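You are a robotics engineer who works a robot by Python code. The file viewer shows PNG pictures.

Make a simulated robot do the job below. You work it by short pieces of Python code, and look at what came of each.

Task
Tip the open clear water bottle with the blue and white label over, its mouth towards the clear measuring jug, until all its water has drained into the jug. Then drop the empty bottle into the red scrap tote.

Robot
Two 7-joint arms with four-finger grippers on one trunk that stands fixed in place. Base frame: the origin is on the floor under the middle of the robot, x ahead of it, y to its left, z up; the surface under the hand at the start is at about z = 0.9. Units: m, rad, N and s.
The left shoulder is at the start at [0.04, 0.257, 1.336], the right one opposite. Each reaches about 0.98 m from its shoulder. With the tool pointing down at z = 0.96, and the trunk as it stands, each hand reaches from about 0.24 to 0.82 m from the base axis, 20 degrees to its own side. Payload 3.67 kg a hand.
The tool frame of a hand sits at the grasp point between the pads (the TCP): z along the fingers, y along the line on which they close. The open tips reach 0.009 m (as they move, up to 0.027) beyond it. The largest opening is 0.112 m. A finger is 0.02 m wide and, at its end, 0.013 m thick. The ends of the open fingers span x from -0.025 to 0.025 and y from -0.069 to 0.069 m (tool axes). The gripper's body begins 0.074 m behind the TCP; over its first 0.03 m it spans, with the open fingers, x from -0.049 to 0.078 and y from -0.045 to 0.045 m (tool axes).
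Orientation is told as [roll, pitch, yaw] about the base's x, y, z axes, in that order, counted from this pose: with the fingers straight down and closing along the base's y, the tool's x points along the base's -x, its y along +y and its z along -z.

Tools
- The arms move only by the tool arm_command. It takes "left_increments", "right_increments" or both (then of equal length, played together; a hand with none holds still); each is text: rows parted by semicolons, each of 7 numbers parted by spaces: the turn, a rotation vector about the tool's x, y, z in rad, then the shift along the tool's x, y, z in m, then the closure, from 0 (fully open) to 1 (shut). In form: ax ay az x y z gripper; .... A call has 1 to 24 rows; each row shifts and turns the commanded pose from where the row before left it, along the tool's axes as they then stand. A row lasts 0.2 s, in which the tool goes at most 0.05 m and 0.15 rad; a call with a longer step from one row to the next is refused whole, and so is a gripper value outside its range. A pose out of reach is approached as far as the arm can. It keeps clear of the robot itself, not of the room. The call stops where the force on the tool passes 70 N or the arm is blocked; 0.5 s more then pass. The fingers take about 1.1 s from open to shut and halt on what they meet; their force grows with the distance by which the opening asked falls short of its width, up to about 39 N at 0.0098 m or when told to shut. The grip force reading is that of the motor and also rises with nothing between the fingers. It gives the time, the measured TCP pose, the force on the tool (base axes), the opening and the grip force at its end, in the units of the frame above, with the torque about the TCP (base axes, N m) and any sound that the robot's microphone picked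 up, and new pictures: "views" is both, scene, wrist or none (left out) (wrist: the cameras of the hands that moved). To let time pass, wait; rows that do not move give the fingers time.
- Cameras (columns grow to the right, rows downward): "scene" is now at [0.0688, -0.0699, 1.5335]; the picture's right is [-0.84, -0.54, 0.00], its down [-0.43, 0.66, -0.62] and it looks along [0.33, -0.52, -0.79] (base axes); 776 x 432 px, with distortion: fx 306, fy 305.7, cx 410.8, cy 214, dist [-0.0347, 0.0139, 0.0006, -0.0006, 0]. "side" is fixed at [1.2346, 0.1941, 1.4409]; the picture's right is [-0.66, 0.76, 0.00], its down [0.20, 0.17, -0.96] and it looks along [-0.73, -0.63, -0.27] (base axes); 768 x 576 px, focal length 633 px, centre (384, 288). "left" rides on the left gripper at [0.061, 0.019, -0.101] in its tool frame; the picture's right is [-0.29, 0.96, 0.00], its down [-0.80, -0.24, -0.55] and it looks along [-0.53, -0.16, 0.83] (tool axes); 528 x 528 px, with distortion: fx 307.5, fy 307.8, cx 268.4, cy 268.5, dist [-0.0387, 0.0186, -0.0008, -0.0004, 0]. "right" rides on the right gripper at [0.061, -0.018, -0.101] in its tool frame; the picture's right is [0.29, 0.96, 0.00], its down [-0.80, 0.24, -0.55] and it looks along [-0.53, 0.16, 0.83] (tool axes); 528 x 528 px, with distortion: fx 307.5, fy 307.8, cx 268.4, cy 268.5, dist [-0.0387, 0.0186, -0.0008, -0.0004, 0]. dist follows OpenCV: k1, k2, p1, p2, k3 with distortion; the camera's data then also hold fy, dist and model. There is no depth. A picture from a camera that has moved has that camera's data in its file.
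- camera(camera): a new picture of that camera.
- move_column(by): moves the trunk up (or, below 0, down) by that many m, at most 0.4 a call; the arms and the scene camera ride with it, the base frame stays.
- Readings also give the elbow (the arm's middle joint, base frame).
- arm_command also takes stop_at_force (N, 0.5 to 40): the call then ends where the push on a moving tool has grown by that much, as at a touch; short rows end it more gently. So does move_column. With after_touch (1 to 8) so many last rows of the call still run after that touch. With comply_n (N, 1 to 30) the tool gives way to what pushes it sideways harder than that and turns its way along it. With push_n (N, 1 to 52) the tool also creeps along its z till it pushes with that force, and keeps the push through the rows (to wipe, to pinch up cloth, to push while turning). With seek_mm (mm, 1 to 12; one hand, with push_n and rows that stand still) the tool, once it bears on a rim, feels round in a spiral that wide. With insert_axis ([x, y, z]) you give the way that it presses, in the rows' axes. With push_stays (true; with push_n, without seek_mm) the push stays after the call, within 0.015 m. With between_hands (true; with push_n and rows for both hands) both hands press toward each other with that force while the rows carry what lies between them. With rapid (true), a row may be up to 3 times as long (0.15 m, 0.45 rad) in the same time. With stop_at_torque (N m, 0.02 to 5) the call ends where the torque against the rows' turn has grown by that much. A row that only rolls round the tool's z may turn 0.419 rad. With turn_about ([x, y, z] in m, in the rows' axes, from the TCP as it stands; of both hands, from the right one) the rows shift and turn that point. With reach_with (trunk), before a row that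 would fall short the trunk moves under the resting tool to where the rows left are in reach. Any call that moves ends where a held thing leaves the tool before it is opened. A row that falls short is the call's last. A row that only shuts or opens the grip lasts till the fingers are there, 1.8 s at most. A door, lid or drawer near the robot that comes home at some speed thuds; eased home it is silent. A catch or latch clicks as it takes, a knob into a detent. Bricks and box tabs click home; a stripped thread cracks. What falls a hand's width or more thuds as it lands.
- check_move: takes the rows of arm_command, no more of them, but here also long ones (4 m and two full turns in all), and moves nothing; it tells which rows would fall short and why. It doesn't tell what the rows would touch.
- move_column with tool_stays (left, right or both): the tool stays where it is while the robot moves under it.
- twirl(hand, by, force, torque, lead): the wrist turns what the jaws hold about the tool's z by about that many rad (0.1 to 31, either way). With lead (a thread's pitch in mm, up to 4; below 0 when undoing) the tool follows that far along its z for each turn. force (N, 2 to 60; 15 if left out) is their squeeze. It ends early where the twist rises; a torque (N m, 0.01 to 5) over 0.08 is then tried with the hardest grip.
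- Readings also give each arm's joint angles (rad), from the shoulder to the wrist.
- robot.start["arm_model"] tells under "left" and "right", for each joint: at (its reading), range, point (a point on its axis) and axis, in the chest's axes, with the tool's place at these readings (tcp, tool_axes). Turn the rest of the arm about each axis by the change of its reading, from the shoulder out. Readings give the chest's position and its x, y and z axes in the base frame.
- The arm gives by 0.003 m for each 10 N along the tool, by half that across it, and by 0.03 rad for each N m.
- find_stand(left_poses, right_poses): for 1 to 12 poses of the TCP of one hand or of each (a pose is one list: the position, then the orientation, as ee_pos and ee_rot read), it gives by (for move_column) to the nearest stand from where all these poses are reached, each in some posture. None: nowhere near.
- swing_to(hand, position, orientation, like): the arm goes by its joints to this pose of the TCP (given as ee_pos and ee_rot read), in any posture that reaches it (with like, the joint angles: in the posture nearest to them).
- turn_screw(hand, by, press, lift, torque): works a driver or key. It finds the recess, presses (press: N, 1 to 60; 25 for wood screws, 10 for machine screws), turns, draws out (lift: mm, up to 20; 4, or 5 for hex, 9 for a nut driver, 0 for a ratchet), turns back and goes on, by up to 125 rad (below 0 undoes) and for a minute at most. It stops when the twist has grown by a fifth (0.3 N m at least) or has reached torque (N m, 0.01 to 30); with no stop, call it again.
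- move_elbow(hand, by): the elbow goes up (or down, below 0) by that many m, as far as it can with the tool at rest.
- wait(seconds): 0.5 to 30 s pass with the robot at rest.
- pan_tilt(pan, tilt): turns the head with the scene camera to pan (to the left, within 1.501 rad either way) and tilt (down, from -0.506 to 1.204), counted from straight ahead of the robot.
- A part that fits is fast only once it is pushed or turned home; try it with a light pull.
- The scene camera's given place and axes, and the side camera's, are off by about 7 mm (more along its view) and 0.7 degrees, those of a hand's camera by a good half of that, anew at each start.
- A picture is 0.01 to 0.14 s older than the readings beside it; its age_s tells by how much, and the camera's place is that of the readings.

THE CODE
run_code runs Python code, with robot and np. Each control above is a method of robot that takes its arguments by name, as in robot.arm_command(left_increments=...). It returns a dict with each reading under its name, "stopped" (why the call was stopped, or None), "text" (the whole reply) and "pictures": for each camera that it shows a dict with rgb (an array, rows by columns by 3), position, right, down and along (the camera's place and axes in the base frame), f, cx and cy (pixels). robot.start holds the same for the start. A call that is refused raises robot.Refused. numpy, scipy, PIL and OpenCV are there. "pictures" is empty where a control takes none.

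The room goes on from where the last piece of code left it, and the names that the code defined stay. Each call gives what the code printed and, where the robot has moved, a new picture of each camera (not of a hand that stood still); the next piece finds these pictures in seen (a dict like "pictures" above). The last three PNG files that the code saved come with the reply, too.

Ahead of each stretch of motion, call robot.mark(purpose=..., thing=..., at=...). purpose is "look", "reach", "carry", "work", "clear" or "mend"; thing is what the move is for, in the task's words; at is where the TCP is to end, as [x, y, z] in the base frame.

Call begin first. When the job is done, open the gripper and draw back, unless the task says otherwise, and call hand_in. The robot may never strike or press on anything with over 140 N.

Request:
begin()

```text
The code runs in /workdir/runs/start0.
clock: 0.0
left_ee_pos: [0.3494, -0.0502, 1.4066]
left_ee_rot: [-0.001, 0.001, 0.003]
left_wrist_force: [0.1, 0.4, -0.4]
left_torque: [0.01, 0.0, 0.02]
left_grip_width: 0.112
left_grip_force: 0.1
left_joint angles: [1.929, 0.264, -1.164, 1.792, -1.093, 1.948, -1.447]
left_elbow: [0.3611, 0.3204, 1.4673]
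right_ee_pos: [0.3343, -0.2584, 1.3468]
right_ee_rot: [0.002, 0.001, -0.001]
right_wrist_force: [0.1, -0.1, 0.3]
right_torque: [0.0, -0.01, 0.0]
right_grip_width: 0.112
right_grip_force: 0.1
right_joint angles: [-0.009, 2.07, 0.63, 2.288, -0.799, 1.641, -2.229]
right_elbow: [0.0693, -0.5569, 1.5234]
trunk travel left (down, up): [-0.456, 0.058]
chest position: [0.0046, -0.0019, 1.3352]
chest axes: [[1.0, 0.0, -0.0034], [0.0, 1.0, 0.0015], [0.0034, -0.0015, 1.0]]
head pan, tilt: [-0.998, 0.902]
at 0 s; pictures: scene, right, left, side
```

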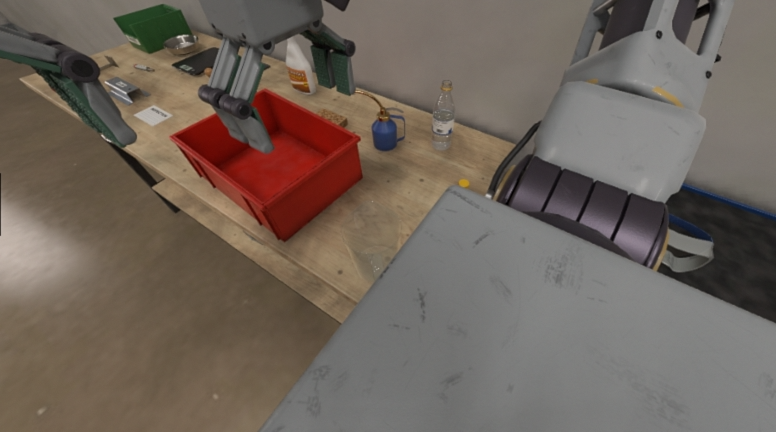

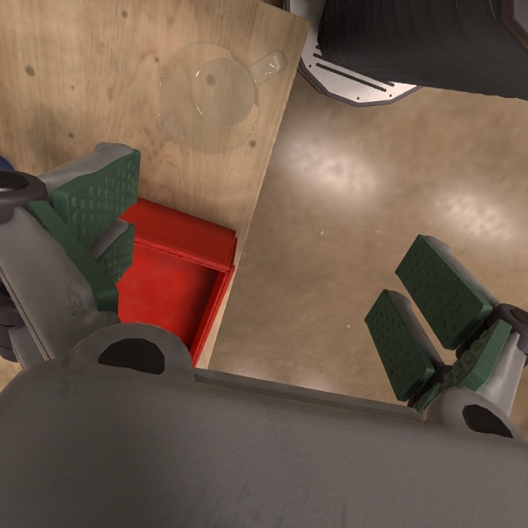

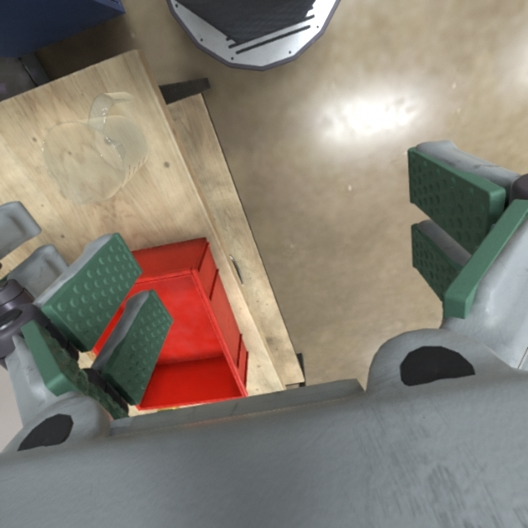

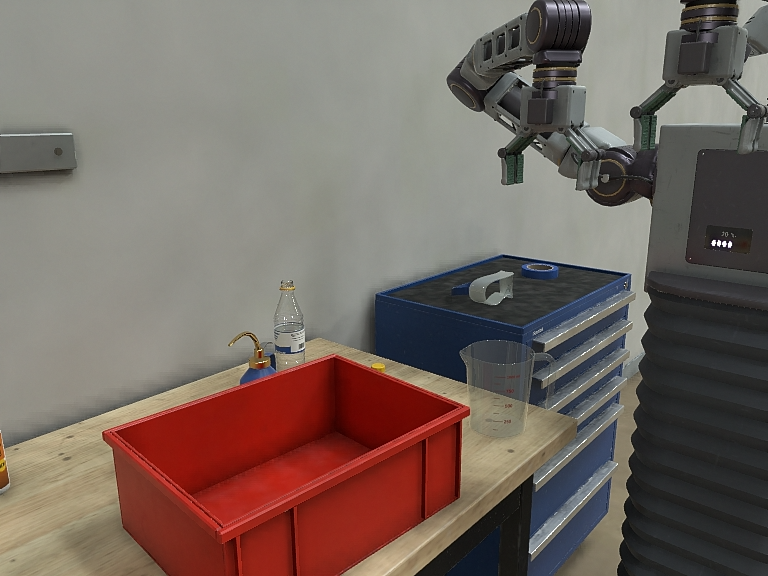

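```python
import cv2, json
from PIL import Image
S=robot.start
print(S.keys())
for k,p in S['pictures'].items():
    print(k,{a:(b if a!='rgb' else b.shape) for a,b in p.items()})
print(json.dumps(S['arm_model'],default=lambda x:np.array(x).tolist()))
def crop(p,box,s,name):
    im=Image.fromarray(p['rgb']).crop(box); im=im.resize((im.width*s,im.height*s),Image.BICUBIC); im.save(name)
P=S['pictures']
crop(P['side'],(220,260,400,400),6,'a.png')
crop(P['side'],(430,310,600,460),6,'b.png')
crop(P['scene'],(330,60,500,300),4,'c.png')
```

```text
dict_keys(['stopped', 'text', 'clock', 'left_ee_pos', 'left_ee_rot', 'left_wrist_force', 'left_torque', 'left_grip_width', 'left_grip_force', 'left_joint angles', 'left_elbow', 'right_ee_pos', 'right_ee_rot', 'right_wrist_force', 'right_torque', 'right_grip_width', 'right_grip_force', 'right_joint angles', 'right_elbow', 'trunk travel left (down, up)', 'chest position', 'chest axes', 'head pan, tilt', 'pictures', 'arm_model'])
scene {'position': array([ 0.0688, -0.0699,  1.5335]), 'right': array([-0.8407, -0.5415,  0.002 ]), 'down': array([-0.4269,  0.6604, -0.6178]), 'along': array([ 0.3332, -0.5202, -0.7864]), 'f': 306.0, 'cx': 410.8, 'cy': 214.0, 'fy': 305.7, 'dist': array([-0.0347,  0.0139,  0.0006, -0.0006,  0.    ]), 'model': 'radial', 'age_s': 0.022, 'rgb': (432, 776, 3)}
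right {'position': array([ 0.2731, -0.2769,  1.4488]), 'right': array([-0.2891,  0.9573,  0.0022]), 'down': array([0.7977, 0.2397, 0.5534]), 'along': array([ 0.5292,  0.1617, -0.833 ]), 'f': 307.5, 'cx': 268.4, 'cy': 268.5, 'fy': 307.8, 'dist': array([-0.0387,  0.0186, -0.0008, -0.0004,  0.    ]), 'model': 'radial', 'age_s': 0.018, 'rgb': (528, 528, 3)}
left {'position': array([ 0.2883, -0.0318,  1.5089]), 'right': array([ 2.864e-01,  9.582e-01, -6.000e-04]), 'down': array([ 0.798 , -0.2381,  0.5536]), 'along': array([ 0.5303, -0.159 , -0.8328]), 'f': 307.5, 'cx': 268.4, 'cy': 268.5, 'fy': 307.8, 'dist': array([-0.0387,  0.0186, -0.0008, -0.0004,  0.    ]), 'model': 'radial', 'age_s': 0.047, 'rgb': (528, 528, 3)}
side {'position': array([1.2346, 0.1941, 1.4409]), 'right': array([-0.655 ,  0.7557,  0.    ]), 'down': array([ 0.2011,  0.1743, -0.9639]), 'along': array([-0.7284, -0.6313, -0.2661]), 'f': 632.8, 'cx': 384.0, 'cy': 288.0, 'age_s': 0.037, 'rgb': (576, 768, 3)}
{"left": {"at": [1.92824, 0.26337, -1.16379, 1.7921, -1.09327, 1.94761, -1.44653], "range": [[-1.15192, 2.96706], [-0.40143, 2.56563], [-2.56563, 2.56563], [0.03491, 2.51327], [-2.86234, 2.86234], [-2.00713, 2.00713], [-3.00197, 3.00197]], "point": [[0.0355, 0.183, 0.0008], [0.0355, 0.2585, 0.0007], [0.1307, 0.286, 0.0366], [0.3557, 0.3215, 0.1351], [0.3699, 0.2056, 0.1964], [0.3383, -0.0448, 0.297], [0.3386, -0.0449, 0.242]], "axis": [[0.0, -1.0, 0.0015], [-0.3531, 0.0014, 0.9356], [-0.9033, -0.2608, -0.3405], [0.4206, -0.3834, -0.8222], [0.1165, 0.9216, -0.3701], [0.9924, -0.123, 0.006], [-0.0057, 0.0031, 1.0]], "slides": [false, false, false, false, false, false, false], "tcp": [0.3395, -0.0455, 0.0755], "tool_axes": [[-1.0, -0.0009, -0.0057], [-0.0009, 1.0, -0.0031], [0.0057, -0.0031, -1.0]]}, "right":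 {"at": [-0.00873, 2.07066, 0.63094, 2.2876, -0.79954, 1.63991, -2.22844], "range": [[-1.15192, 2.96706], [-0.40143, 2.56563], [-2.56563, 2.56563], [0.03491, 2.51327], [-2.86234, 2.86234], [-2.00713, 2.00713], [-3.00197, 3.00197]], "point": [[0.0355, -0.1791, 0.0013], [0.0355, -0.2546, 0.0014], [0.0358, -0.347, 0.0521], [0.0626, -0.5536, 0.1869], [0.1578, -0.468, 0.2186], [0.3233, -0.2534, 0.2379], [0.3236, -0.2535, 0.1829]], "axis": [[0.0, -1.0, 0.0015], [-1.0, 0.0, 0.0054], [0.0026, -0.8769, 0.4806], [-0.586, 0.3881, 0.7113], [0.6092, 0.7898, 0.0709], [-0.7916, 0.6111, -0.0057], [0.0056, -0.0021, -1.0]], "slides": [false, false, false, false, false, false, false], "tcp": [0.3245, -0.2539, 0.0164], "tool_axes": [[-1.0, -0.0001, -0.0056], [-0.0001, 1.0, -0.0021], [0.0056, -0.0021, -1.0]]}}
at 0 s; pictures: a.png, b.png, c.png
```

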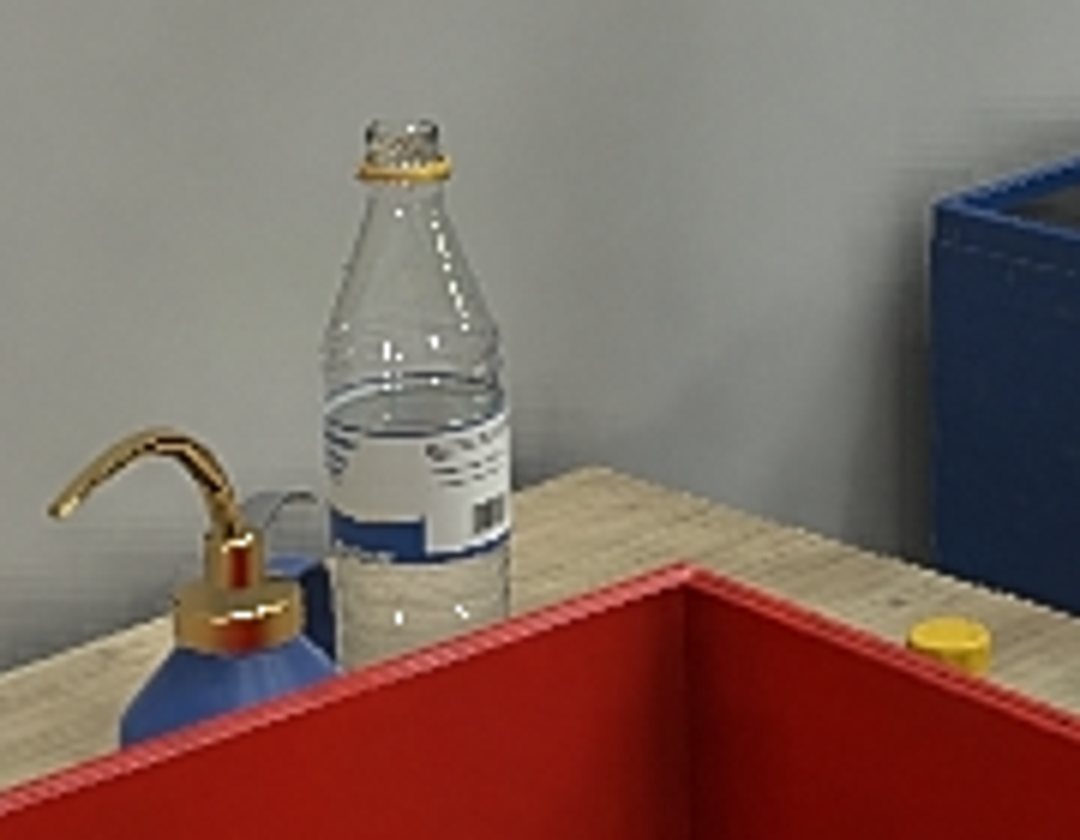

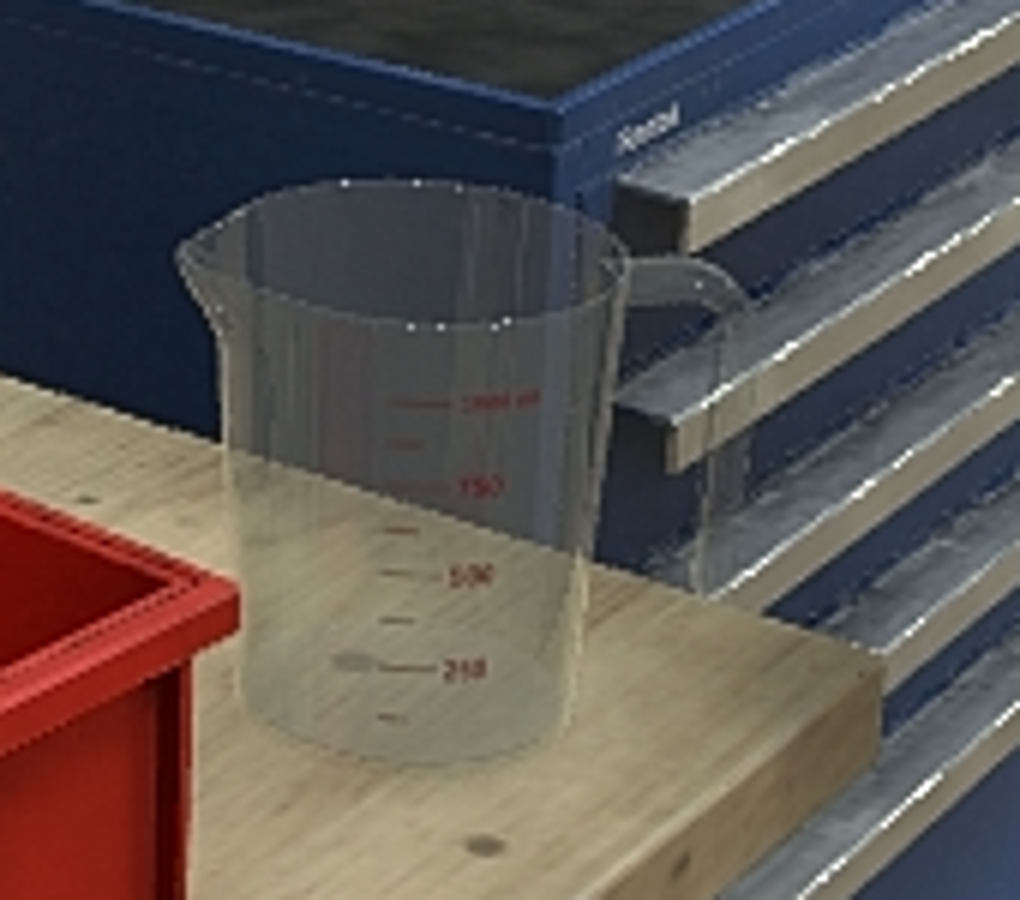

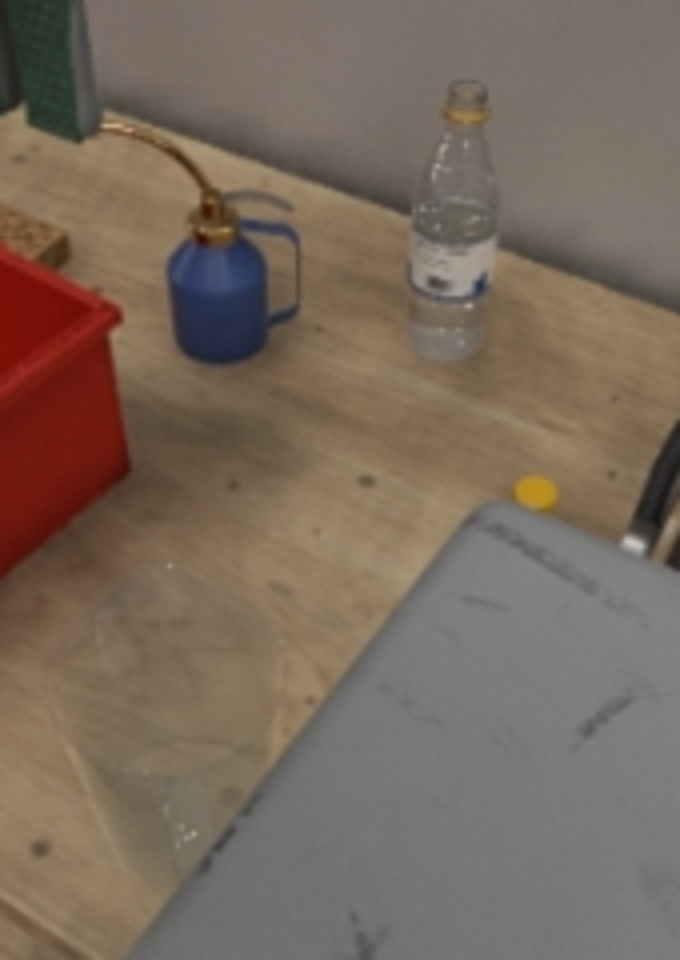

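```python
def ray(p,u,v):
    K=np.array([[p['f'],0,p['cx']],[0,p.get('fy',p['f']),p['cy']],[0,0,1]])
    d=p.get('dist',np.zeros(5))
    x,y=cv2.undistortPoints(np.array([[[u,v]]],float),K,np.array(d,float))[0,0]
    r=p['along']+x*p['right']+y*p['down']; return np.array(p['position']),r/np.linalg.norm(r)
def proj(p,X):
    X=np.atleast_2d(X)-p['position']
    c=np.stack([X@p['right'],X@p['down'],X@p['along']],1)
    K=np.array([[p['f'],0,p['cx']],[0,p.get('fy',p['f']),p['cy']],[0,0,1]])
    return cv2.projectPoints(c,np.zeros(3),np.zeros(3),K,np.array(p.get('dist',np.zeros(5)),float))[0][:,0]
def tri(*rs):
    A=np.zeros((3,3));b=np.zeros(3)
    for o,d in rs:
        M=np.eye(3)-np.outer(d,d);A+=M;b+=M@o
    X=np.linalg.solve(A,b)
    return X.round(4),[round(float(np.linalg.norm(np.cross(X-o,d))),4) for o,d in rs]
def onz(p,u,v,z):
    o,d=ray(p,u,v); return (o+d*(z-o[2])/d[2]).round(4)
sd,sc,rc,lc=P['side'],P['scene'],P['right'],P['left']
A=lambda u,v:(220+u/6-.5,260+v/6-.5); B=lambda u,v:(430+u/6-.5,310+v/6-.5); C=lambda u,v:(330+u/4-.5,60+v/4-.5)
print('mouth',tri(ray(sd,*A(402,128)),ray(sc,*C(467,90))))
print('ring',tri(ray(sd,*A(404,170)),ray(sc,*C(465,113))))
print('cap',tri(ray(sd,*A(949,632)),ray(sc,*C(536,490))))
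print('oil top',tri(ray(sd,*A(234,535)),ray(sc,*C(212,196))))
print('tote corner far',tri(ray(sd,*A(685,566)),ray(sc,*C(120,312))))
print('tote corner near',tri(ray(sd,*B(236,585)),ray(sc,267,205),ray(rc,235,268),ray(lc,195,271)))
print('tote c3',tri(ray(sd,221,535),ray(sc,170,137)))
print('tote c4',tri(ray(sd,103,432),ray(sc,264,89)))
print('table corner',tri(ray(sd,*B(882,658)),ray(rc,309,20),ray(lc,136,49)))
crop(rc,(130,0,330,200),5,'a.png');crop(lc,(10,50,210,250),5,'b.png')
```

```text
mouth (array([ 0.4137, -0.7836,  1.1087]), [0.0006, 0.0006])
ring (array([ 0.4134, -0.7834,  1.0931]), [0.0001, 0.0001])
cap (array([ 0.27  , -0.6599,  0.9108]), [0.0003, 0.0003])
oil top (array([ 0.5648, -0.6898,  1.0262]), [0.0002, 0.0002])
tote corner far (array([ 0.5231, -0.5353,  1.042 ]), [0.0018, 0.0018])
tote corner near (array([ 0.5453, -0.2491,  1.0445]), [0.0025, 0.0033, 0.0009, 0.0049])
tote c3 (array([ 0.9381, -0.271 ,  1.0444]), [0.0018, 0.0018])
tote c4 (array([ 0.9154, -0.5601,  1.0445]), [0.0014, 0.0014])
table corner (array([ 0.2019, -0.234 ,  0.8967]), [0.0022, 0.0027, 0.0009])
at 0 s; pictures: a.png, b.png
```

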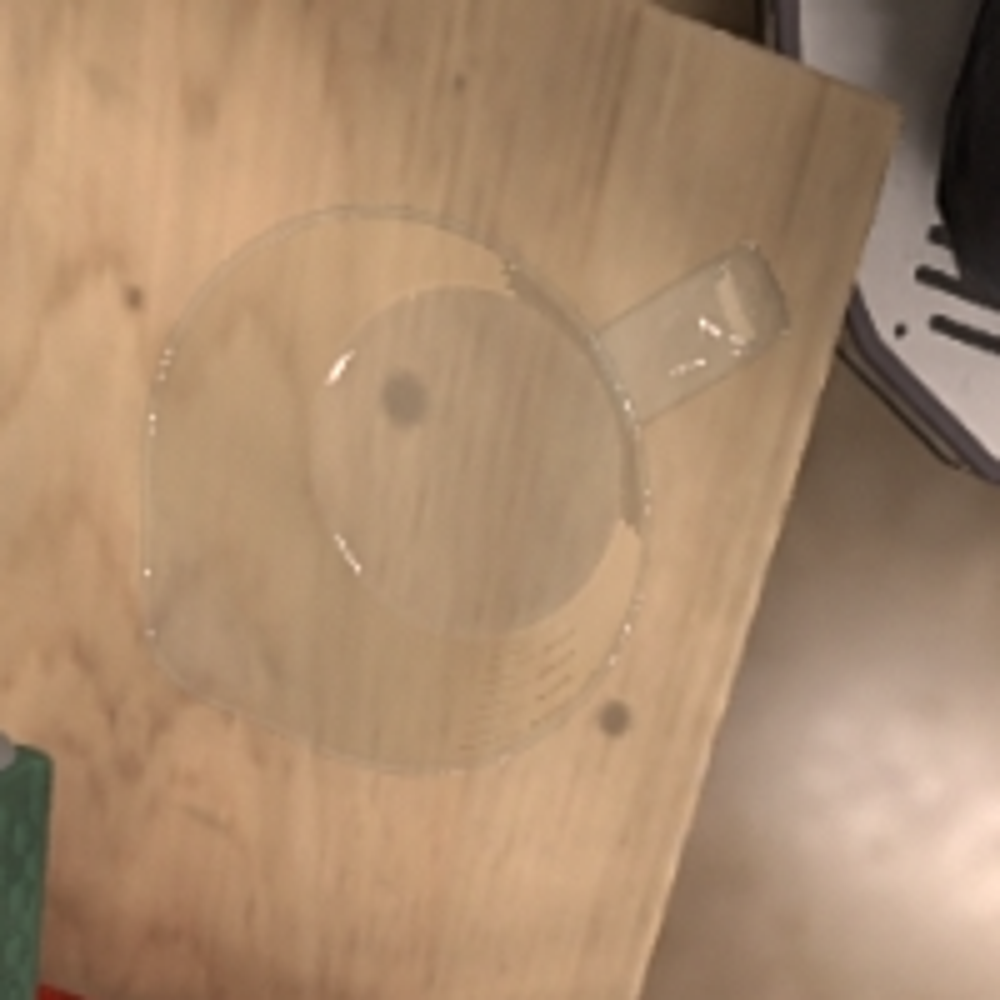

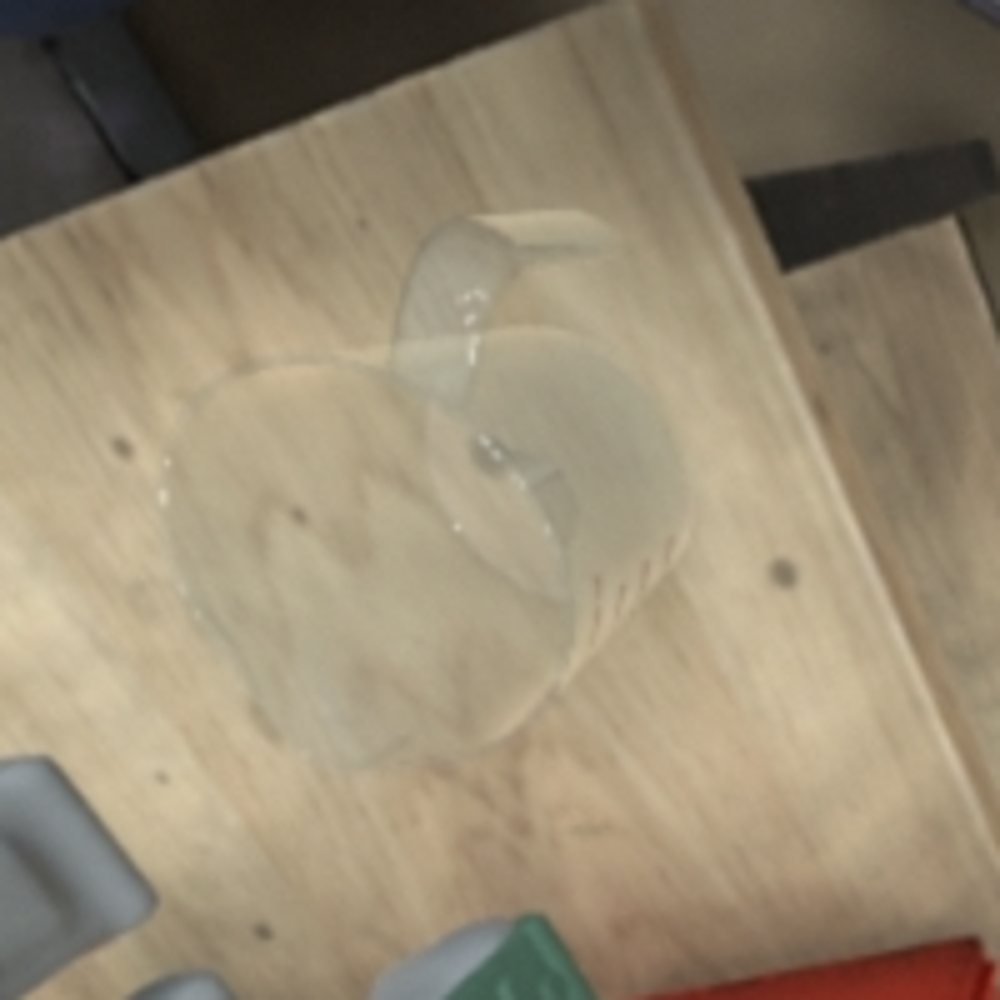

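```python
from scipy.optimize import least_squares
Rr=lambda u,v:(130+u/5-.5,v/5-.5); L=lambda u,v:(10+u/5-.5,50+v/5-.5)
print('knot',tri(ray(rc,*Rr(614,718)),ray(lc,*L(784,573)),ray(sd,*B(484,846)),ray(sc,*C(40,848))))
print('knot2',tri(ray(rc,*Rr(404,398)),ray(lc,*L(490,457)),ray(sd,*B(354,661)),ray(sc,*C(231,797))))
obs=[(rc,Rr(*q)) for q in [(360,207),(240,250),(168,352),(505,258),(595,335),(647,495),(627,628),(540,735),(430,771)]]
obs+=[(sd,B(*q)) for q in [(345,182),(417,181),(540,203),(628,262),(590,302),(497,325),(411,326),(320,315)]]
obs+=[(lc,L(*q)) for q in [(165,490),(200,390),(300,358),(570,560),(560,680),(480,747)]]
def res(x):
    out=[]
    for p,uv in obs:
        th=np.linspace(0,2*np.pi,1440)
        pts=proj(p,np.c_[x[0]+x[3]*np.cos(th),x[1]+x[3]*np.sin(th),0*th+x[2]])
        out.append(np.min(np.linalg.norm(pts-np.array(uv),axis=1)))
    return out
r=least_squares(res,[.34,-.33,1.05,.06],diff_step=1e-3);print(r.x,np.round(r.fun,1))
print('bottom',[onz(rc,*Rr(*q),0.9) for q in [(470,287),(310,440),(480,637),(640,470)]])
print('spout',onz(rc,*Rr(165,672),r.x[2]),'handle',onz(rc,*Rr(775,285),r.x[2]-.02))
def circ(c,rad,n=60):
    th=np.linspace(0,2*np.pi,n);return np.c_[c[0]+rad*np.cos(th),c[1]+rad*np.sin(th),0*th+c[2]]
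def overlay(p,box,s,curves,name):
    im=np.array(Image.fromarray(p['rgb']).crop(box).resize(((box[2]-box[0])*s,(box[3]-box[1])*s),Image.BICUBIC))
    for c in curves:
        q=(proj(p,c)+.5-np.array(box[:2]))*s
        cv2.polylines(im,[q.round().astype(np.int32)],False,(0,255,0),1)
    Image.fromarray(im).save(name)
bx,by=.4135,-.7835
cs=[circ((bx,by,z),rr) for z,rr in [(0.898,.03),(0.97,.032),(1.015,.032),(1.035,.032),(1.093,.016),(1.109,.013)]]
overlay(sd,(240,260,340,400),7,cs,'a.png');overlay(sc,(410,65,480,165),10,cs,'b.png')
print('wall/table back',[onz(sc,*C(*q),.897) for q in [(110,105),(400,205),(670,312)]],onz(sd,*A(590,467),.897))
print('oil',onz(sc,*C(220,335),.897), tri(ray(sc,*C(292,208)),ray(sd,*A(320,497))))
```

```text
knot (array([ 0.385 , -0.2659,  0.8993]), [0.0043, 0.0032, 0.0013, 0.0066])
knot2 (array([ 0.313 , -0.3528,  0.8988]), [0.0038, 0.0033, 0.0014, 0.0061])
[ 0.32615329 -0.33197805  1.04248013  0.05872055] [0.5 0.2 0.2 2.4 0.3 0.6 0.2 0.1 0.5 0.2 0.  0.3 1.9 0.3 0.1 0.  0.3 0.5
 2.1 0.5 1.1 0.5 1.1]
bottom [array([ 0.2804, -0.343 ,  0.9   ]), array([ 0.3335, -0.3821,  0.9   ]), array([ 0.374 , -0.3191,  0.9   ]), array([ 0.3121, -0.2817,  0.9   ])]
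spout [ 0.3778 -0.3812  1.0425] handle [ 0.2581 -0.261   1.0225]
wall/table back [array([ 0.8708, -0.9217,  0.897 ]), array([ 0.5394, -0.9282,  0.897 ]), array([ 0.2732, -0.9179,  0.897 ])] [ 0.2078 -0.9164  0.897 ]
oil [ 0.5681 -0.6901  0.897 ] (array([ 0.5121, -0.715 ,  1.019 ]), [0.0014, 0.0014])
at 0 s; pictures: a.png, b.png
```

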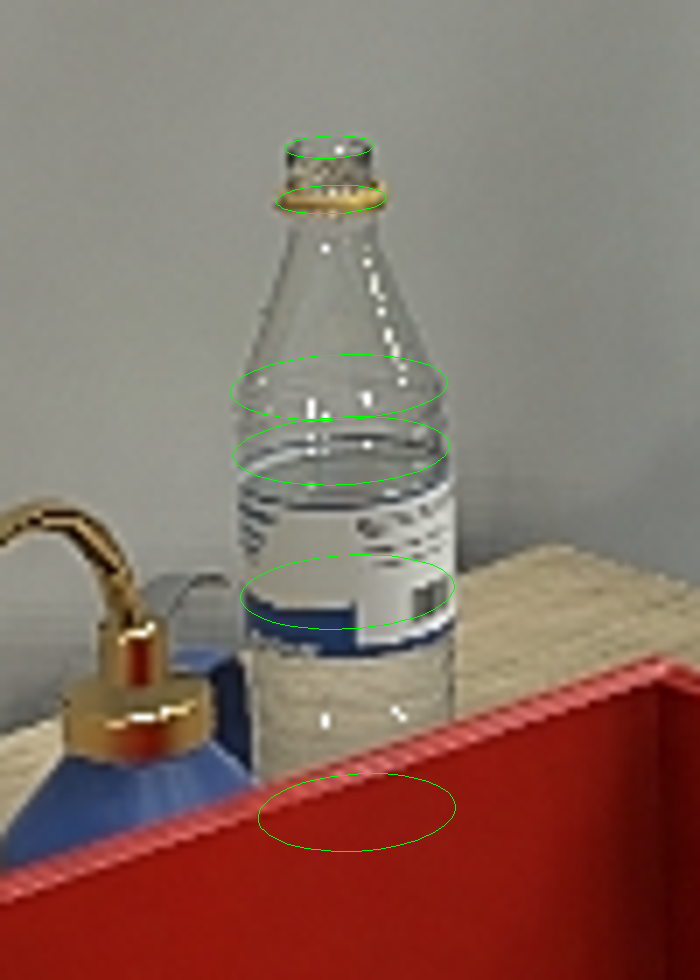

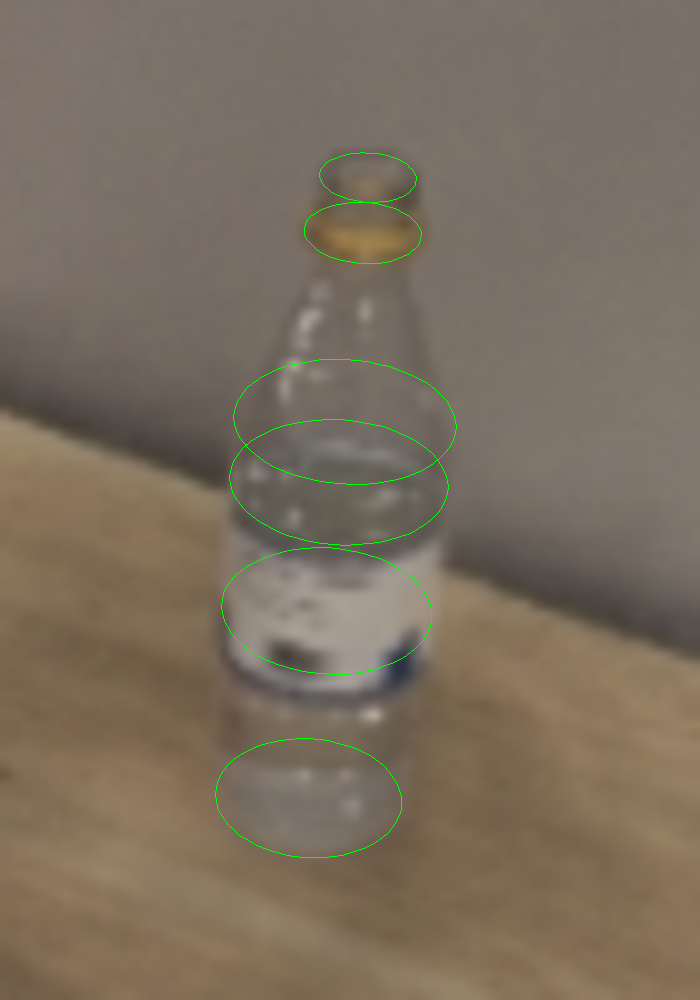

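```python
from scipy.spatial.transform import Rotation as Ro, Slerp
print('cab front corner',tri(ray(sd,*B(555,105)),ray(lc,112,5)))
print('holder',tri(ray(sd,492,290),ray(sc,690,250)))
for z in (0.98,1.02,1.06): print(z,[onz(sd,*q,z) for q in [(376,294),(522,328),(631,274),(503,254)]],onz(sc,700,192,z),onz(sc,770,213,z))
M=S['arm_model']['right']
q0=np.array(M['at']);pt=np.array(M['point']);ax=np.array(M['axis']);ax/=np.linalg.norm(ax,axis=1)[:,None];rng=np.array(M['range'])
cp=np.array(S['chest position']);ca=np.array(S['chest axes']).T
def fk(q,dz=0):
    R=np.eye(3);t=np.zeros(3);pts=[]
    for i in range(7):
        pts.append(R@pt[i]+t)
        Ri=Ro.from_rotvec(ax[i]*(q[i]-q0[i])).as_matrix()
        t=R@(pt[i]-Ri@pt[i])+t;R=R@Ri
    p=R@np.array(M['tcp'])+t;Rt=R@np.array(M['tool_axes']).T
    o=cp+[0,0,dz]
    return ca@p+o,ca@Rt,np.array(pts)@ca.T+o
print(fk(q0))
R0=np.diag([-1.,1,-1])
def rpy2R(r): return Ro.from_euler('xyz',r).as_matrix()@R0
def R2rpy(R): return Ro.from_matrix(R@R0.T).as_euler('xyz')
def ik(p,R,qi,dz=0,w=0.02):
    def f(q):
        a,b,_=fk(q,dz)
        return np.r_[(a-p)*10,Ro.from_matrix(b@R.T).as_rotvec()*2,w*(q-qi)]
    s=least_squares(f,np.clip(qi,rng[:,0]+.031,rng[:,1]-.031),bounds=(rng[:,0]+.03,rng[:,1]-.03))
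    return s.x,np.linalg.norm(s.fun[:3])/10,np.linalg.norm(s.fun[3:6])/2
def Rg(az,pit,up=True):
    az,pit=np.radians([az,pit])
    z=np.array([np.cos(az)*np.cos(pit),np.sin(az)*np.cos(pit),-np.sin(pit)])
    y=np.array([-np.sin(az),np.cos(az),0])*(-1 if up else 1)
    return np.c_[np.cross(y,z),y,z]
np.set_printoptions(precision=3,suppress=True,linewidth=170)
p0=np.array(S['right_ee_pos']);Rs=rpy2R(S['right_ee_rot'])
def track(poses,q,dz=0,n=8,show=True):
    pa,Ra,_=fk(q,dz)
    for pb,Rb in poses:
        sl=Slerp([0,1],Ro.from_matrix([Ra,Rb]));e=0;er=0
        for s in np.linspace(0,1,n+1)[1:]:
            q,e1,e2=ik(pa+(pb-pa)*s,sl(s).as_matrix(),q,dz);e=max(e,e1);er=max(er,e2)
        pa,Ra=pb,Rb
        if show: print('  ',q,round(e,3),round(er,3),'elb',fk(q,dz)[2][3],'wr',fk(q,dz)[2][5])
    return q
for up in (False,True):
  for az in (-30,-55,-80):
    print(up,az); R=Rg(az,30,up);g=np.array([bx,by,.985])
    track([(g-R[:,2]*.12,R),(g,R)],q0)
```

```text
cab front corner (array([ 0.2051, -0.2654,  1.0459]), [0.0786, 0.0786])
holder (array([-0.2668, -0.703 ,  0.9594]), [0.0003, 0.0003])
0.98 [array([ 0.0319, -0.8763,  0.98  ]), array([ 0.0246, -0.4478,  0.98  ]), array([-0.6267, -0.4465,  0.98  ]), array([-0.6201, -0.8781,  0.98  ])] [-0.2667 -0.8886  0.98  ] [-0.4096 -0.9014  0.98  ]
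1.02 [array([ 0.1363, -0.7834,  1.02  ]), array([ 0.1296, -0.3921,  1.02  ]), array([-0.4652, -0.3909,  1.02  ]), array([-0.4591, -0.785 ,  1.02  ])] [-0.2424 -0.8294  1.02  ] [-0.375  -0.8413  1.02  ]
1.06 [array([ 0.2407, -0.6905,  1.06  ]), array([ 0.2346, -0.3364,  1.06  ]), array([-0.3037, -0.3353,  1.06  ]), array([-0.2981, -0.692 ,  1.06  ])] [-0.2182 -0.7702  1.06  ] [-0.3405 -0.7812  1.06  ]
(array([ 0.32915576, -0.2558246 ,  1.35011585]), array([[-1.00001904e+00, -1.07140000e-04,  2.20000000e-03],
       [-9.16000000e-05,  1.00000315e+00, -6.00000000e-04],
       [-2.20015000e-03, -5.99660000e-04, -1.00002219e+00]]), array([[ 0.04010442, -0.18100195,  1.33611065],
       [ 0.04010476, -0.2565021 ,  1.3360974 ],
       [ 0.04057714, -0.34897815,  1.38665778],
       [ 0.06783546, -0.55578035,  1.52105676],
       [ 0.16314324, -0.4702279 ,  1.55256148],
       [ 0.32870886, -0.25565685,  1.57162068],
       [ 0.32882186, -0.25567435,  1.51661951]]))
False -30
   [-0.964  0.485  0.997  2.087 -2.3    0.586 -2.972] 0.016 0.087 elb [-0.195 -0.444  1.152] wr [ 0.157 -0.636  1.156]
   [-0.69   0.693  0.76   1.739 -2.389  0.511 -2.947] 0.0 0.0 elb [-0.105 -0.498  1.124] wr [ 0.247 -0.688  1.096]
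False -55
   [ 1.186  2.055 -1.726  2.207 -2.832  0.972 -1.366] 0.02 0.122 elb [-0.087 -0.582  1.382] wr [ 0.26  -0.552  1.185]
   [ 1.33   1.817 -1.903  1.802 -2.832  0.804 -1.381] 0.008 0.125 elb [-0.017 -0.605  1.339] wr [ 0.319 -0.638  1.124]
False -80
   [ 0.293  1.749 -0.869  2.08  -2.696  1.491 -0.941] 0.009 0.047 elb [ 0.049 -0.607  1.378] wr [ 0.362 -0.492  1.156]
   [ 0.255  1.631 -0.9    1.734 -2.774  1.244 -1.004] 0.0 0.0 elb [ 0.061 -0.609  1.337] wr [ 0.38  -0.595  1.096]
True -30
   [-1.028  2.536 -0.539  2.1   -2.832  1.353 -2.972] 0.067 0.662 elb [ 0.294 -0.47   1.457] wr [ 0.241 -0.524  1.063]
   [-1.122  2.536 -0.483  1.765 -2.832  0.961 -2.972] 0.035 0.654 elb [ 0.305 -0.469  1.432] wr [ 0.329 -0.595  1.052]
True -55
   [-0.805  2.536 -0.567  2.174 -2.832  1.151 -2.972] 0.032 0.277 elb [ 0.26  -0.471  1.51 ] wr [ 0.268 -0.51   1.111]
   [-1.054  2.536 -0.527  1.779 -2.832  0.839 -2.972] 0.019 0.269 elb [ 0.297 -0.47   1.45 ] wr [ 0.331 -0.605  1.074]
True -80
   [-0.738  2.536 -0.505  2.141 -2.678  1.049 -2.972] 0.027 0.287 elb [ 0.249 -0.469  1.524] wr [ 0.309 -0.503  1.129]
   [-1.006  2.536 -0.525  1.778 -2.654  0.757 -2.972] 0.02 0.234 elb [ 0.291 -0.47   1.462] wr [ 0.345 -0.605  1.089]
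at 0 s; pictures: none, as the robot has not moved
```

```python
import time
J=np.array([.326,-.332,1.0425]);ZG=.985;LM=1.109-ZG
def pourpose(azp,psi,th,pit,up,back=.018,zm=1.09):
    d=np.array([np.cos(np.radians(psi)),np.sin(np.radians(psi)),0])
    T=Ro.from_rotvec(np.cross([0,0,1],d)*np.radians(th)).as_matrix()
    m=np.array([J[0],J[1],zm])-back*d
    return m-T[:,2]*LM,T@Rg(azp,pit,up)
def allik(p,R,dz=0,n=25):
    rs=np.random.RandomState(0);out=[]
    for i in range(n):
        q,e,er=ik(p,R,rs.uniform(rng[:,0],rng[:,1]),dz,w=0.002)
        if e<1e-3 and er<5e-3: out.append(q)
    return sorted(out,key=lambda q:(np.sign(q[5]),q[1]))
t=time.time()
for up in (False,True):
  for az in (-35,-60):
    print('grasp',up,az)
    for q in allik(np.array([bx,by,ZG]),Rg(az,22,up),n=16): print('  ',q,fk(q)[2][3])
print(time.time()-t)
```

```text
grasp False -35
   [ 1.214  0.058  2.     1.757  0.13  -1.262 -1.784] [ 0.363 -0.306  1.201]
   [-0.055  0.135  1.036  1.757  0.662 -0.762 -0.565] [ 0.038 -0.331  0.991]
   [-0.178  0.214  0.954  1.757  0.67  -0.683 -0.412] [-0.001 -0.357  1.   ]
   [-0.887  0.831  0.671  1.757 -0.015 -0.343  1.173] [-0.116 -0.53   1.176]
   [ 2.828  1.192  2.272  1.757 -0.645 -0.822  2.972] [ 0.093 -0.592  1.431]
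   [ 0.284  1.843 -1.284  1.757 -0.67  -0.705  2.754] [ 0.031 -0.603  1.401]
   [-0.834  2.218 -0.675  1.757 -0.542 -1.005 -2.972] [ 0.202 -0.549  1.449]
   [-0.834  2.218 -0.675  1.757 -0.542 -1.005 -2.972] [ 0.202 -0.549  1.449]
   [ 0.902 -0.043  1.765  1.757 -2.832  1.198  1.66 ] [ 0.313 -0.273  1.113]
   [-0.521  0.496  0.763  1.757 -2.6    0.458 -2.972] [-0.088 -0.443  1.066]
   [1.86  0.526 2.393 1.757 2.832 1.197 0.636] [ 0.328 -0.452  1.397]
   [-0.611  0.579  0.728  1.757 -2.696  0.409 -2.76 ] [-0.102 -0.467  1.091]
   [-1.083  0.982  0.688  1.757  2.832  0.371 -1.481] [-0.106 -0.56   1.231]
   [ 2.937  1.223  2.206  1.757  2.488  0.795 -0.218] [ 0.078 -0.596  1.426]
   [ 2.437  2.473 -2.443  1.757 -2.832  0.371 -2.504] [-0.112 -0.491  1.12 ]
grasp False -60
   [ 0.757 -0.235  1.541  1.808  0.088 -0.638 -0.947] [ 0.281 -0.206  1.083]
   [ 0.501 -0.198  1.314  1.808 -0.014 -0.629 -0.565] [ 0.216 -0.218  1.032]
   [-0.222  0.275  0.716  1.808 -0.263 -0.754  0.661] [-0.009 -0.372  1.006]
   [ 1.819  0.294  2.438  1.808  0.26  -0.88  -2.516] [ 0.366 -0.378  1.393]
   [ 2.754  1.266  2.536  1.808  0.009 -1.033  2.557] [ 0.098 -0.597  1.407]
   [ 0.34   1.733 -1.173  1.808 -0.051 -1.029  2.337] [ 0.043 -0.608  1.366]
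   [-1.051  2.506 -0.541  1.808  0.193 -0.965 -2.972] [ 0.291 -0.478  1.448]
   [-1.051  2.506 -0.541  1.808  0.193 -0.965 -2.972] [ 0.291 -0.478  1.448]
grasp True -35
   [ 0.923 -0.039  1.781  1.757  0.298 -1.204  1.64 ] [ 0.317 -0.275  1.118]
   [-0.849  0.798  0.674  1.757  0.054 -0.343 -2.08 ] [-0.116 -0.522  1.165]
   [-0.947  0.881  0.671  1.757 -0.119 -0.346 -1.8  ] [-0.114 -0.54   1.194]
   [-1.008  0.928  0.676  1.757 -0.213 -0.355 -1.647] [-0.111 -0.55   1.211]
   [ 2.8    1.183  2.288  1.757 -0.643 -0.829 -0.156] [ 0.097 -0.591  1.433]
   [ 0.285  1.843 -1.285  1.757 -0.67  -0.705 -0.388] [ 0.031 -0.603  1.401]
   [ 0.198  1.851 -1.22   1.757 -0.669 -0.719 -0.361] [ 0.038 -0.603  1.405]
   [-0.446  1.996 -0.798  1.757 -0.631 -0.859 -0.102] [ 0.114 -0.586  1.438]
   [ 0.902 -0.043  1.765  1.757 -2.832  1.198 -1.482] [ 0.313 -0.273  1.113]
   [ 0.085  0.062  1.136  1.757 -2.505  0.847 -0.721] [ 0.083 -0.307  0.99 ]
   [-0.199  0.229  0.94   1.757 -2.471  0.668 -0.384] [-0.008 -0.362  1.003]
   [ 1.86   0.526  2.393  1.757  2.832  1.198 -2.506] [ 0.328 -0.452  1.397]
   [-1.083  0.981  0.688  1.757  2.832  0.371  1.66 ] [-0.106 -0.56   1.23 ]
   [-1.122  1.007  0.697  1.757  2.789  0.38   1.738] [-0.102 -0.565  1.24 ]
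   [-0.834  2.218 -0.675  1.757  2.6    1.005 -2.972] [ 0.202 -0.549  1.449]
grasp True -60
   [ 1.078 -0.199  1.827  1.808  0.194 -0.678  1.737] [ 0.345 -0.218  1.163]
   [ 0.051  0.022  0.929  1.808 -0.193 -0.678 -2.972] [ 0.077 -0.29   0.987]
   [-0.273  0.333  0.68   1.808 -0.27  -0.772 -2.386] [-0.024 -0.391  1.016]
   [-0.337  0.41   0.638  1.808 -0.274 -0.795 -2.268] [-0.039 -0.414  1.031]
   [-0.527  0.658  0.533  1.808 -0.265 -0.866 -1.922] [-0.071 -0.485  1.091]
   [-0.781  0.976  0.474  1.808 -0.216 -0.944 -1.525] [-0.069 -0.556  1.185]
   [-0.782  0.978  0.474  1.808 -0.216 -0.945 -1.523] [-0.069 -0.556  1.185]
   [ 2.887  1.314  2.449  1.808 -0.008 -1.033 -0.647] [ 0.082 -0.602  1.397]
   [ 0.902  1.719 -1.671  1.807 -0.075 -1.024 -0.895] [ 0.022 -0.609  1.346]
   [-0.045  1.778 -0.851  1.808 -0.028 -1.032 -0.718] [ 0.064 -0.605  1.384]
5.2752697467803955
at 0 s; pictures: none, as the robot has not moved
```

```python
PIT=18
qg,_,_=ik(np.array([bx,by,ZG]),Rg(-55,PIT),np.array([-.3,1.5,-.7,1.8,-.1,-1,-1.0]));print(qg,fk(qg)[2][3])
def trk(poses,q,dz=0):
    Q=[];E=0
    for p,R in poses:
        q,e,er=ik(p,R,q,dz);Q.append(q);E=max(E,e,er/5)
    return np.array(Q),E
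t=time.time()
for azp,psi in [(-20,70),(0,90),(20,110),(40,130),(60,150),(0,120),(-20,110),(20,140),(-20,140),(-55,125),(-55,90),(-90,180),(-110,160),(-90,150)]:
    poses=[(np.array([bx,by,ZG+.08]),Rg(-55,PIT))]
    pe,_=pourpose(azp,psi,65,PIT,True,zm=1.12)
    for s in np.linspace(0,1,9)[1:]:
        poses.append((poses[0][0]+(pe-poses[0][0])*s,pourpose(-55+(azp+55)*s,psi,65*s,PIT,True)[1]))
    for th in np.linspace(65,135,8)[1:]: poses.append(pourpose(azp,psi,th,PIT,True,zm=1.08))
    Q,E=trk(poses,qg)
    print(azp,psi,'err',round(E,4),'margin',np.minimum(Q-rng[:,0],rng[:,1]-Q).min(0),'len',np.abs(np.diff(Q,axis=0)).sum().round(2))
    print('     ',Q[8],Q[-1],fk(Q[10])[2][[3,5]].ravel(),fk(Q[-1])[2][[3,5]].ravel())
print(time.time()-t)
```

```text
[-0.181  1.8   -0.798  1.8   -0.187 -1.042 -0.584] [ 0.073 -0.604  1.388]
-20 70 err 0.0472 margin [0.72  0.507 0.214 0.03  1.581 0.03  0.03 ] len 11.49
      [-0.325  1.645 -1.027  2.483 -0.957 -1.923 -1.955] [-0.09   1.824 -1.261  2.483 -1.281 -1.977 -2.972] [ 0.053 -0.609  1.332  0.105 -0.333  1.046] [ 0.055 -0.604  1.393  0.108 -0.382  1.064]
0 90 err 0.0211 margin [0.643 0.498 1.508 0.03  1.545 0.137 0.078] len 6.45
      [-0.478  2.014 -0.914  2.483 -1.002 -1.65  -1.656] [-0.272  1.971 -1.057  2.483 -1.318 -1.856 -2.924] [ 0.117 -0.587  1.433  0.115 -0.405  1.075] [ 0.085 -0.591  1.439  0.124 -0.41   1.083]
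20 110 err 0.0 margin [0.656 0.308 1.593 0.052 1.522 0.232 0.372] len 6.46
      [-0.449  2.166 -0.9    2.39  -1.212 -1.415 -1.466] [-0.448  2.258 -0.905  2.461 -1.34  -1.775 -2.63 ] [ 0.13  -0.574  1.463  0.153 -0.473  1.075] [ 0.146 -0.544  1.511  0.148 -0.458  1.119]
40 130 err 0.0 margin [0.737 0.387 1.579 0.223 1.189 0.5   0.594] len 6.85
      [-0.385  2.143 -0.843  2.221 -1.563 -1.198 -1.26 ] [-0.253  2.179 -0.934  2.291 -1.674 -1.507 -2.408] [ 0.114 -0.579  1.46   0.212 -0.524  1.075] [ 0.104 -0.56   1.505  0.201 -0.511  1.119]
60 150 err 0.0 margin [0.819 0.533 1.563 0.397 0.789 0.584 0.907] len 7.64
      [-0.32   2.022 -0.717  2.048 -2.024 -1.026 -0.958] [-0.071  2.018 -0.893  2.116 -2.071 -1.311 -2.095] [ 0.091 -0.595  1.424  0.284 -0.551  1.075] [ 0.069 -0.584  1.464  0.27  -0.543  1.119]
0 120 err 0.0 margin [0.795 0.533 1.65  0.339 0.893 0.282 0.725] len 6.35
      [-0.357  1.702 -0.858  2.175 -1.47  -1.574 -1.47 ] [-0.278  1.882 -0.848  2.044 -1.969 -1.725 -2.277] [ 0.058 -0.609  1.322  0.2   -0.479  0.97 ] [ 0.084 -0.598  1.412  0.234 -0.537  1.045]
-20 110 err 0.0 margin [0.828 0.533 1.685 0.352 0.868 0.176 0.658] len 6.5
      [-0.324  1.522 -0.87   2.162 -1.429 -1.766 -1.601] [-0.264  1.809 -0.871  2.02  -1.994 -1.821 -2.344] [ 0.043 -0.604  1.275  0.195 -0.445  0.94 ] [ 0.076 -0.604  1.388  0.227 -0.531  1.024]
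20 140 err 0.0 margin [0.878 0.533 1.618 0.465 0.582 0.407 1.089] len 6.53
      [-0.272  1.69  -0.834  2.048 -1.754 -1.356 -1.2  ] [-0.149  1.713 -0.749  1.877 -2.281 -1.6   -1.913] [ 0.056 -0.608  1.303  0.258 -0.513  0.97 ] [ 0.068 -0.607  1.36   0.31  -0.556  1.045]
-20 140 err 0.0 margin [0.973 0.533 1.612 0.432 0.259 0.03  1.58 ] len 7.23
      [-0.052  1.217 -0.937  1.896 -1.714 -1.723 -1.186] [ 0.192  1.174 -0.747  1.526 -2.603 -1.977 -1.422] [ 0.07  -0.559  1.157  0.323 -0.423  0.878] [ 0.093 -0.572  1.187  0.431 -0.514  0.979]
-55 125 err 0.0045 margin [1.001 0.533 1.702 0.437 0.03  0.03  1.695] len 7.87
      [-0.097  0.939 -0.744  1.819 -1.682 -1.977 -1.307] [-0.078  0.729 -0.095  1.505 -2.832 -1.977 -1.117] [ 0.045 -0.502  1.083  0.358 -0.377  0.865] [ 0.051 -0.488  1.07   0.44  -0.499  0.971]
-55 90 err 0.0002 margin [0.03  0.533 1.702 0.352 0.382 0.03  0.711] len 11.0
      [-0.504  1.115 -0.556  2.09  -1.554 -1.977 -1.852] [-1.122  0.947  0.38   2.023 -2.48  -1.465 -2.149] [-0.011 -0.572  1.187  0.205 -0.39   0.903] [-0.123 -0.549  1.224  0.205 -0.511  0.997]
-90 180 err 0.0 margin [1.055 0.533 1.702 0.325 1.273 0.03  2.204] len 7.2
      [ 0.047  0.333 -0.553  2.045 -1.239 -1.977 -0.71 ] [ 0.083  0.398 -0.595  2.112 -1.589 -1.967  0.26 ] [ 0.084 -0.357  1.001  0.399 -0.121  1.075] [ 0.094 -0.376  1.008  0.383 -0.121  1.119]
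-110 160 err 0.0 margin [1.055 0.485 1.702 0.441 1.06  0.03  2.04 ] len 8.07
      [ 0.069  0.084 -0.291  1.884 -1.472 -1.977 -0.748] [ 0.1    0.183 -0.364  1.95  -1.802 -1.977  0.202] [ 0.097 -0.287  0.989  0.467 -0.159  1.075] [ 0.105 -0.309  0.993  0.452 -0.154  1.119]
-90 150 err 0.0 margin [1.055 0.364 1.702 0.443 0.473 0.03  2.048] len 9.01
      [ 0.016  0.324 -0.421  1.778 -1.64  -1.977 -0.835] [ 0.176 -0.037 -0.006  1.597 -2.389 -1.977  0.161] [ 0.093 -0.333  0.996  0.473 -0.206  0.97 ] [ 0.134 -0.243  0.996  0.531 -0.24   1.045]
2.7580440044403076
at 0 s; pictures: none, as the robot has not moved
```

```python
AZ=-42;PIT=15
RG=Rg(AZ,PIT);G=np.array([bx,by,ZG])
pre=G-RG[:,2]*.125+[0,0,.02]
qp,e,er=ik(pre,RG,np.array([-.3,1.9,-.7,2.1,-.4,-1,-.6]));print(pre,qp,e,er)
for s in np.linspace(0,1,13):
    p,R,pts=fk(q0+(qp-q0)*s);print(round(s,2),p,'z',R[:,2],'y',R[:,1],'elb',pts[3],'wr',pts[5])
def rows(pa,Ra,poses,g):
    out=[]
    for i,(pb,Rb) in enumerate(poses):
        rv=Ro.from_matrix(Ra.T@Rb).as_rotvec();d=Ra.T@(pb-pa)
        out.append(' '.join('%.5f'%v for v in [*rv,*d,g[i] if hasattr(g,'__len__') else g]));pa,Ra=pb,Rb
    return '; '.join(out)
print(robot.check_move(right_increments=rows(p0,Rs,[(pre,RG),(G,RG)],0))['text'])
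print(robot.find_stand(right_poses=[[*pre,*R2rpy(RG)],[*G,*R2rpy(RG)]]+[[*a,*R2rpy(b)] for a,b in [pourpose(28,122,t,PIT,True) for t in (70,100,135)]])['text'])
```

```text
[ 0.324 -0.703  1.037] [-0.234  2.124 -1.084  2.179 -0.524 -1.265 -0.196] 1.2057966901569949e-05 7.835778657554312e-05
0.0 [ 0.329 -0.256  1.35 ] z [ 0.002 -0.001 -1.   ] y [-0.     1.    -0.001] elb [ 0.068 -0.556  1.521] wr [ 0.329 -0.256  1.572]
0.08 [ 0.363 -0.234  1.313] z [ 0.009  0.197 -0.98 ] y [0.256 0.947 0.192] elb [ 0.074 -0.557  1.518] wr [ 0.361 -0.277  1.53 ]
0.17 [ 0.397 -0.22   1.279] z [ 0.055  0.366 -0.929] y [0.516 0.786 0.34 ] elb [ 0.079 -0.558  1.515] wr [ 0.385 -0.301  1.484]
0.25 [ 0.433 -0.219  1.246] z [ 0.144  0.49  -0.86 ] y [0.736 0.527 0.424] elb [ 0.083 -0.559  1.512] wr [ 0.401 -0.327  1.436]
0.33 [ 0.468 -0.231  1.212] z [ 0.269  0.557 -0.786] y [0.875 0.199 0.441] elb [ 0.087 -0.561  1.508] wr [ 0.408 -0.355  1.386]
0.42 [ 0.498 -0.259  1.177] z [ 0.416  0.557 -0.719] y [ 0.903 -0.155  0.401] elb [ 0.09  -0.562  1.505] wr [ 0.406 -0.383  1.336]
0.5 [ 0.52  -0.303  1.14 ] z [ 0.564  0.489 -0.665] y [ 0.809 -0.488  0.327] elb [ 0.092 -0.564  1.501] wr [ 0.395 -0.411  1.288]
0.58 [ 0.529 -0.36   1.104] z [ 0.696  0.359 -0.622] y [ 0.608 -0.756  0.243] elb [ 0.093 -0.565  1.498] wr [ 0.374 -0.44   1.242]
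0.67 [ 0.521 -0.428  1.07 ] z [ 0.791  0.178 -0.585] y [ 0.333 -0.928  0.168] elb [ 0.094 -0.567  1.495] wr [ 0.346 -0.467  1.2  ]
0.75 [ 0.496 -0.501  1.043] z [ 0.84  -0.035 -0.541] y [ 0.03  -0.993  0.111] elb [ 0.094 -0.568  1.493] wr [ 0.31  -0.494  1.163]
0.83 [ 0.452 -0.575  1.027] z [ 0.839 -0.259 -0.479] y [-0.258 -0.964  0.069] elb [ 0.094 -0.569  1.491] wr [ 0.267 -0.518  1.133]
0.92 [ 0.394 -0.644  1.024] z [ 0.793 -0.47  -0.387] y [-0.497 -0.867  0.035] elb [ 0.093 -0.57   1.489] wr [ 0.218 -0.54   1.11 ]
1.0 [ 0.324 -0.703  1.037] z [ 0.718 -0.646 -0.259] y [-0.669 -0.743  0.   ] elb [ 0.092 -0.57   1.489] wr [ 0.165 -0.56   1.095]
right hand would fall short: row 1, 2 (row 1: joint 4, 6, 7 at its end (1 is at the shoulder); short by 0.347 m and 1.641 rad; another posture of the arm reaches the last pose; with reach_with the robot looks for a place from which the rows are in reach)
by: 0.0
at 0 s; pictures: scene, side
```

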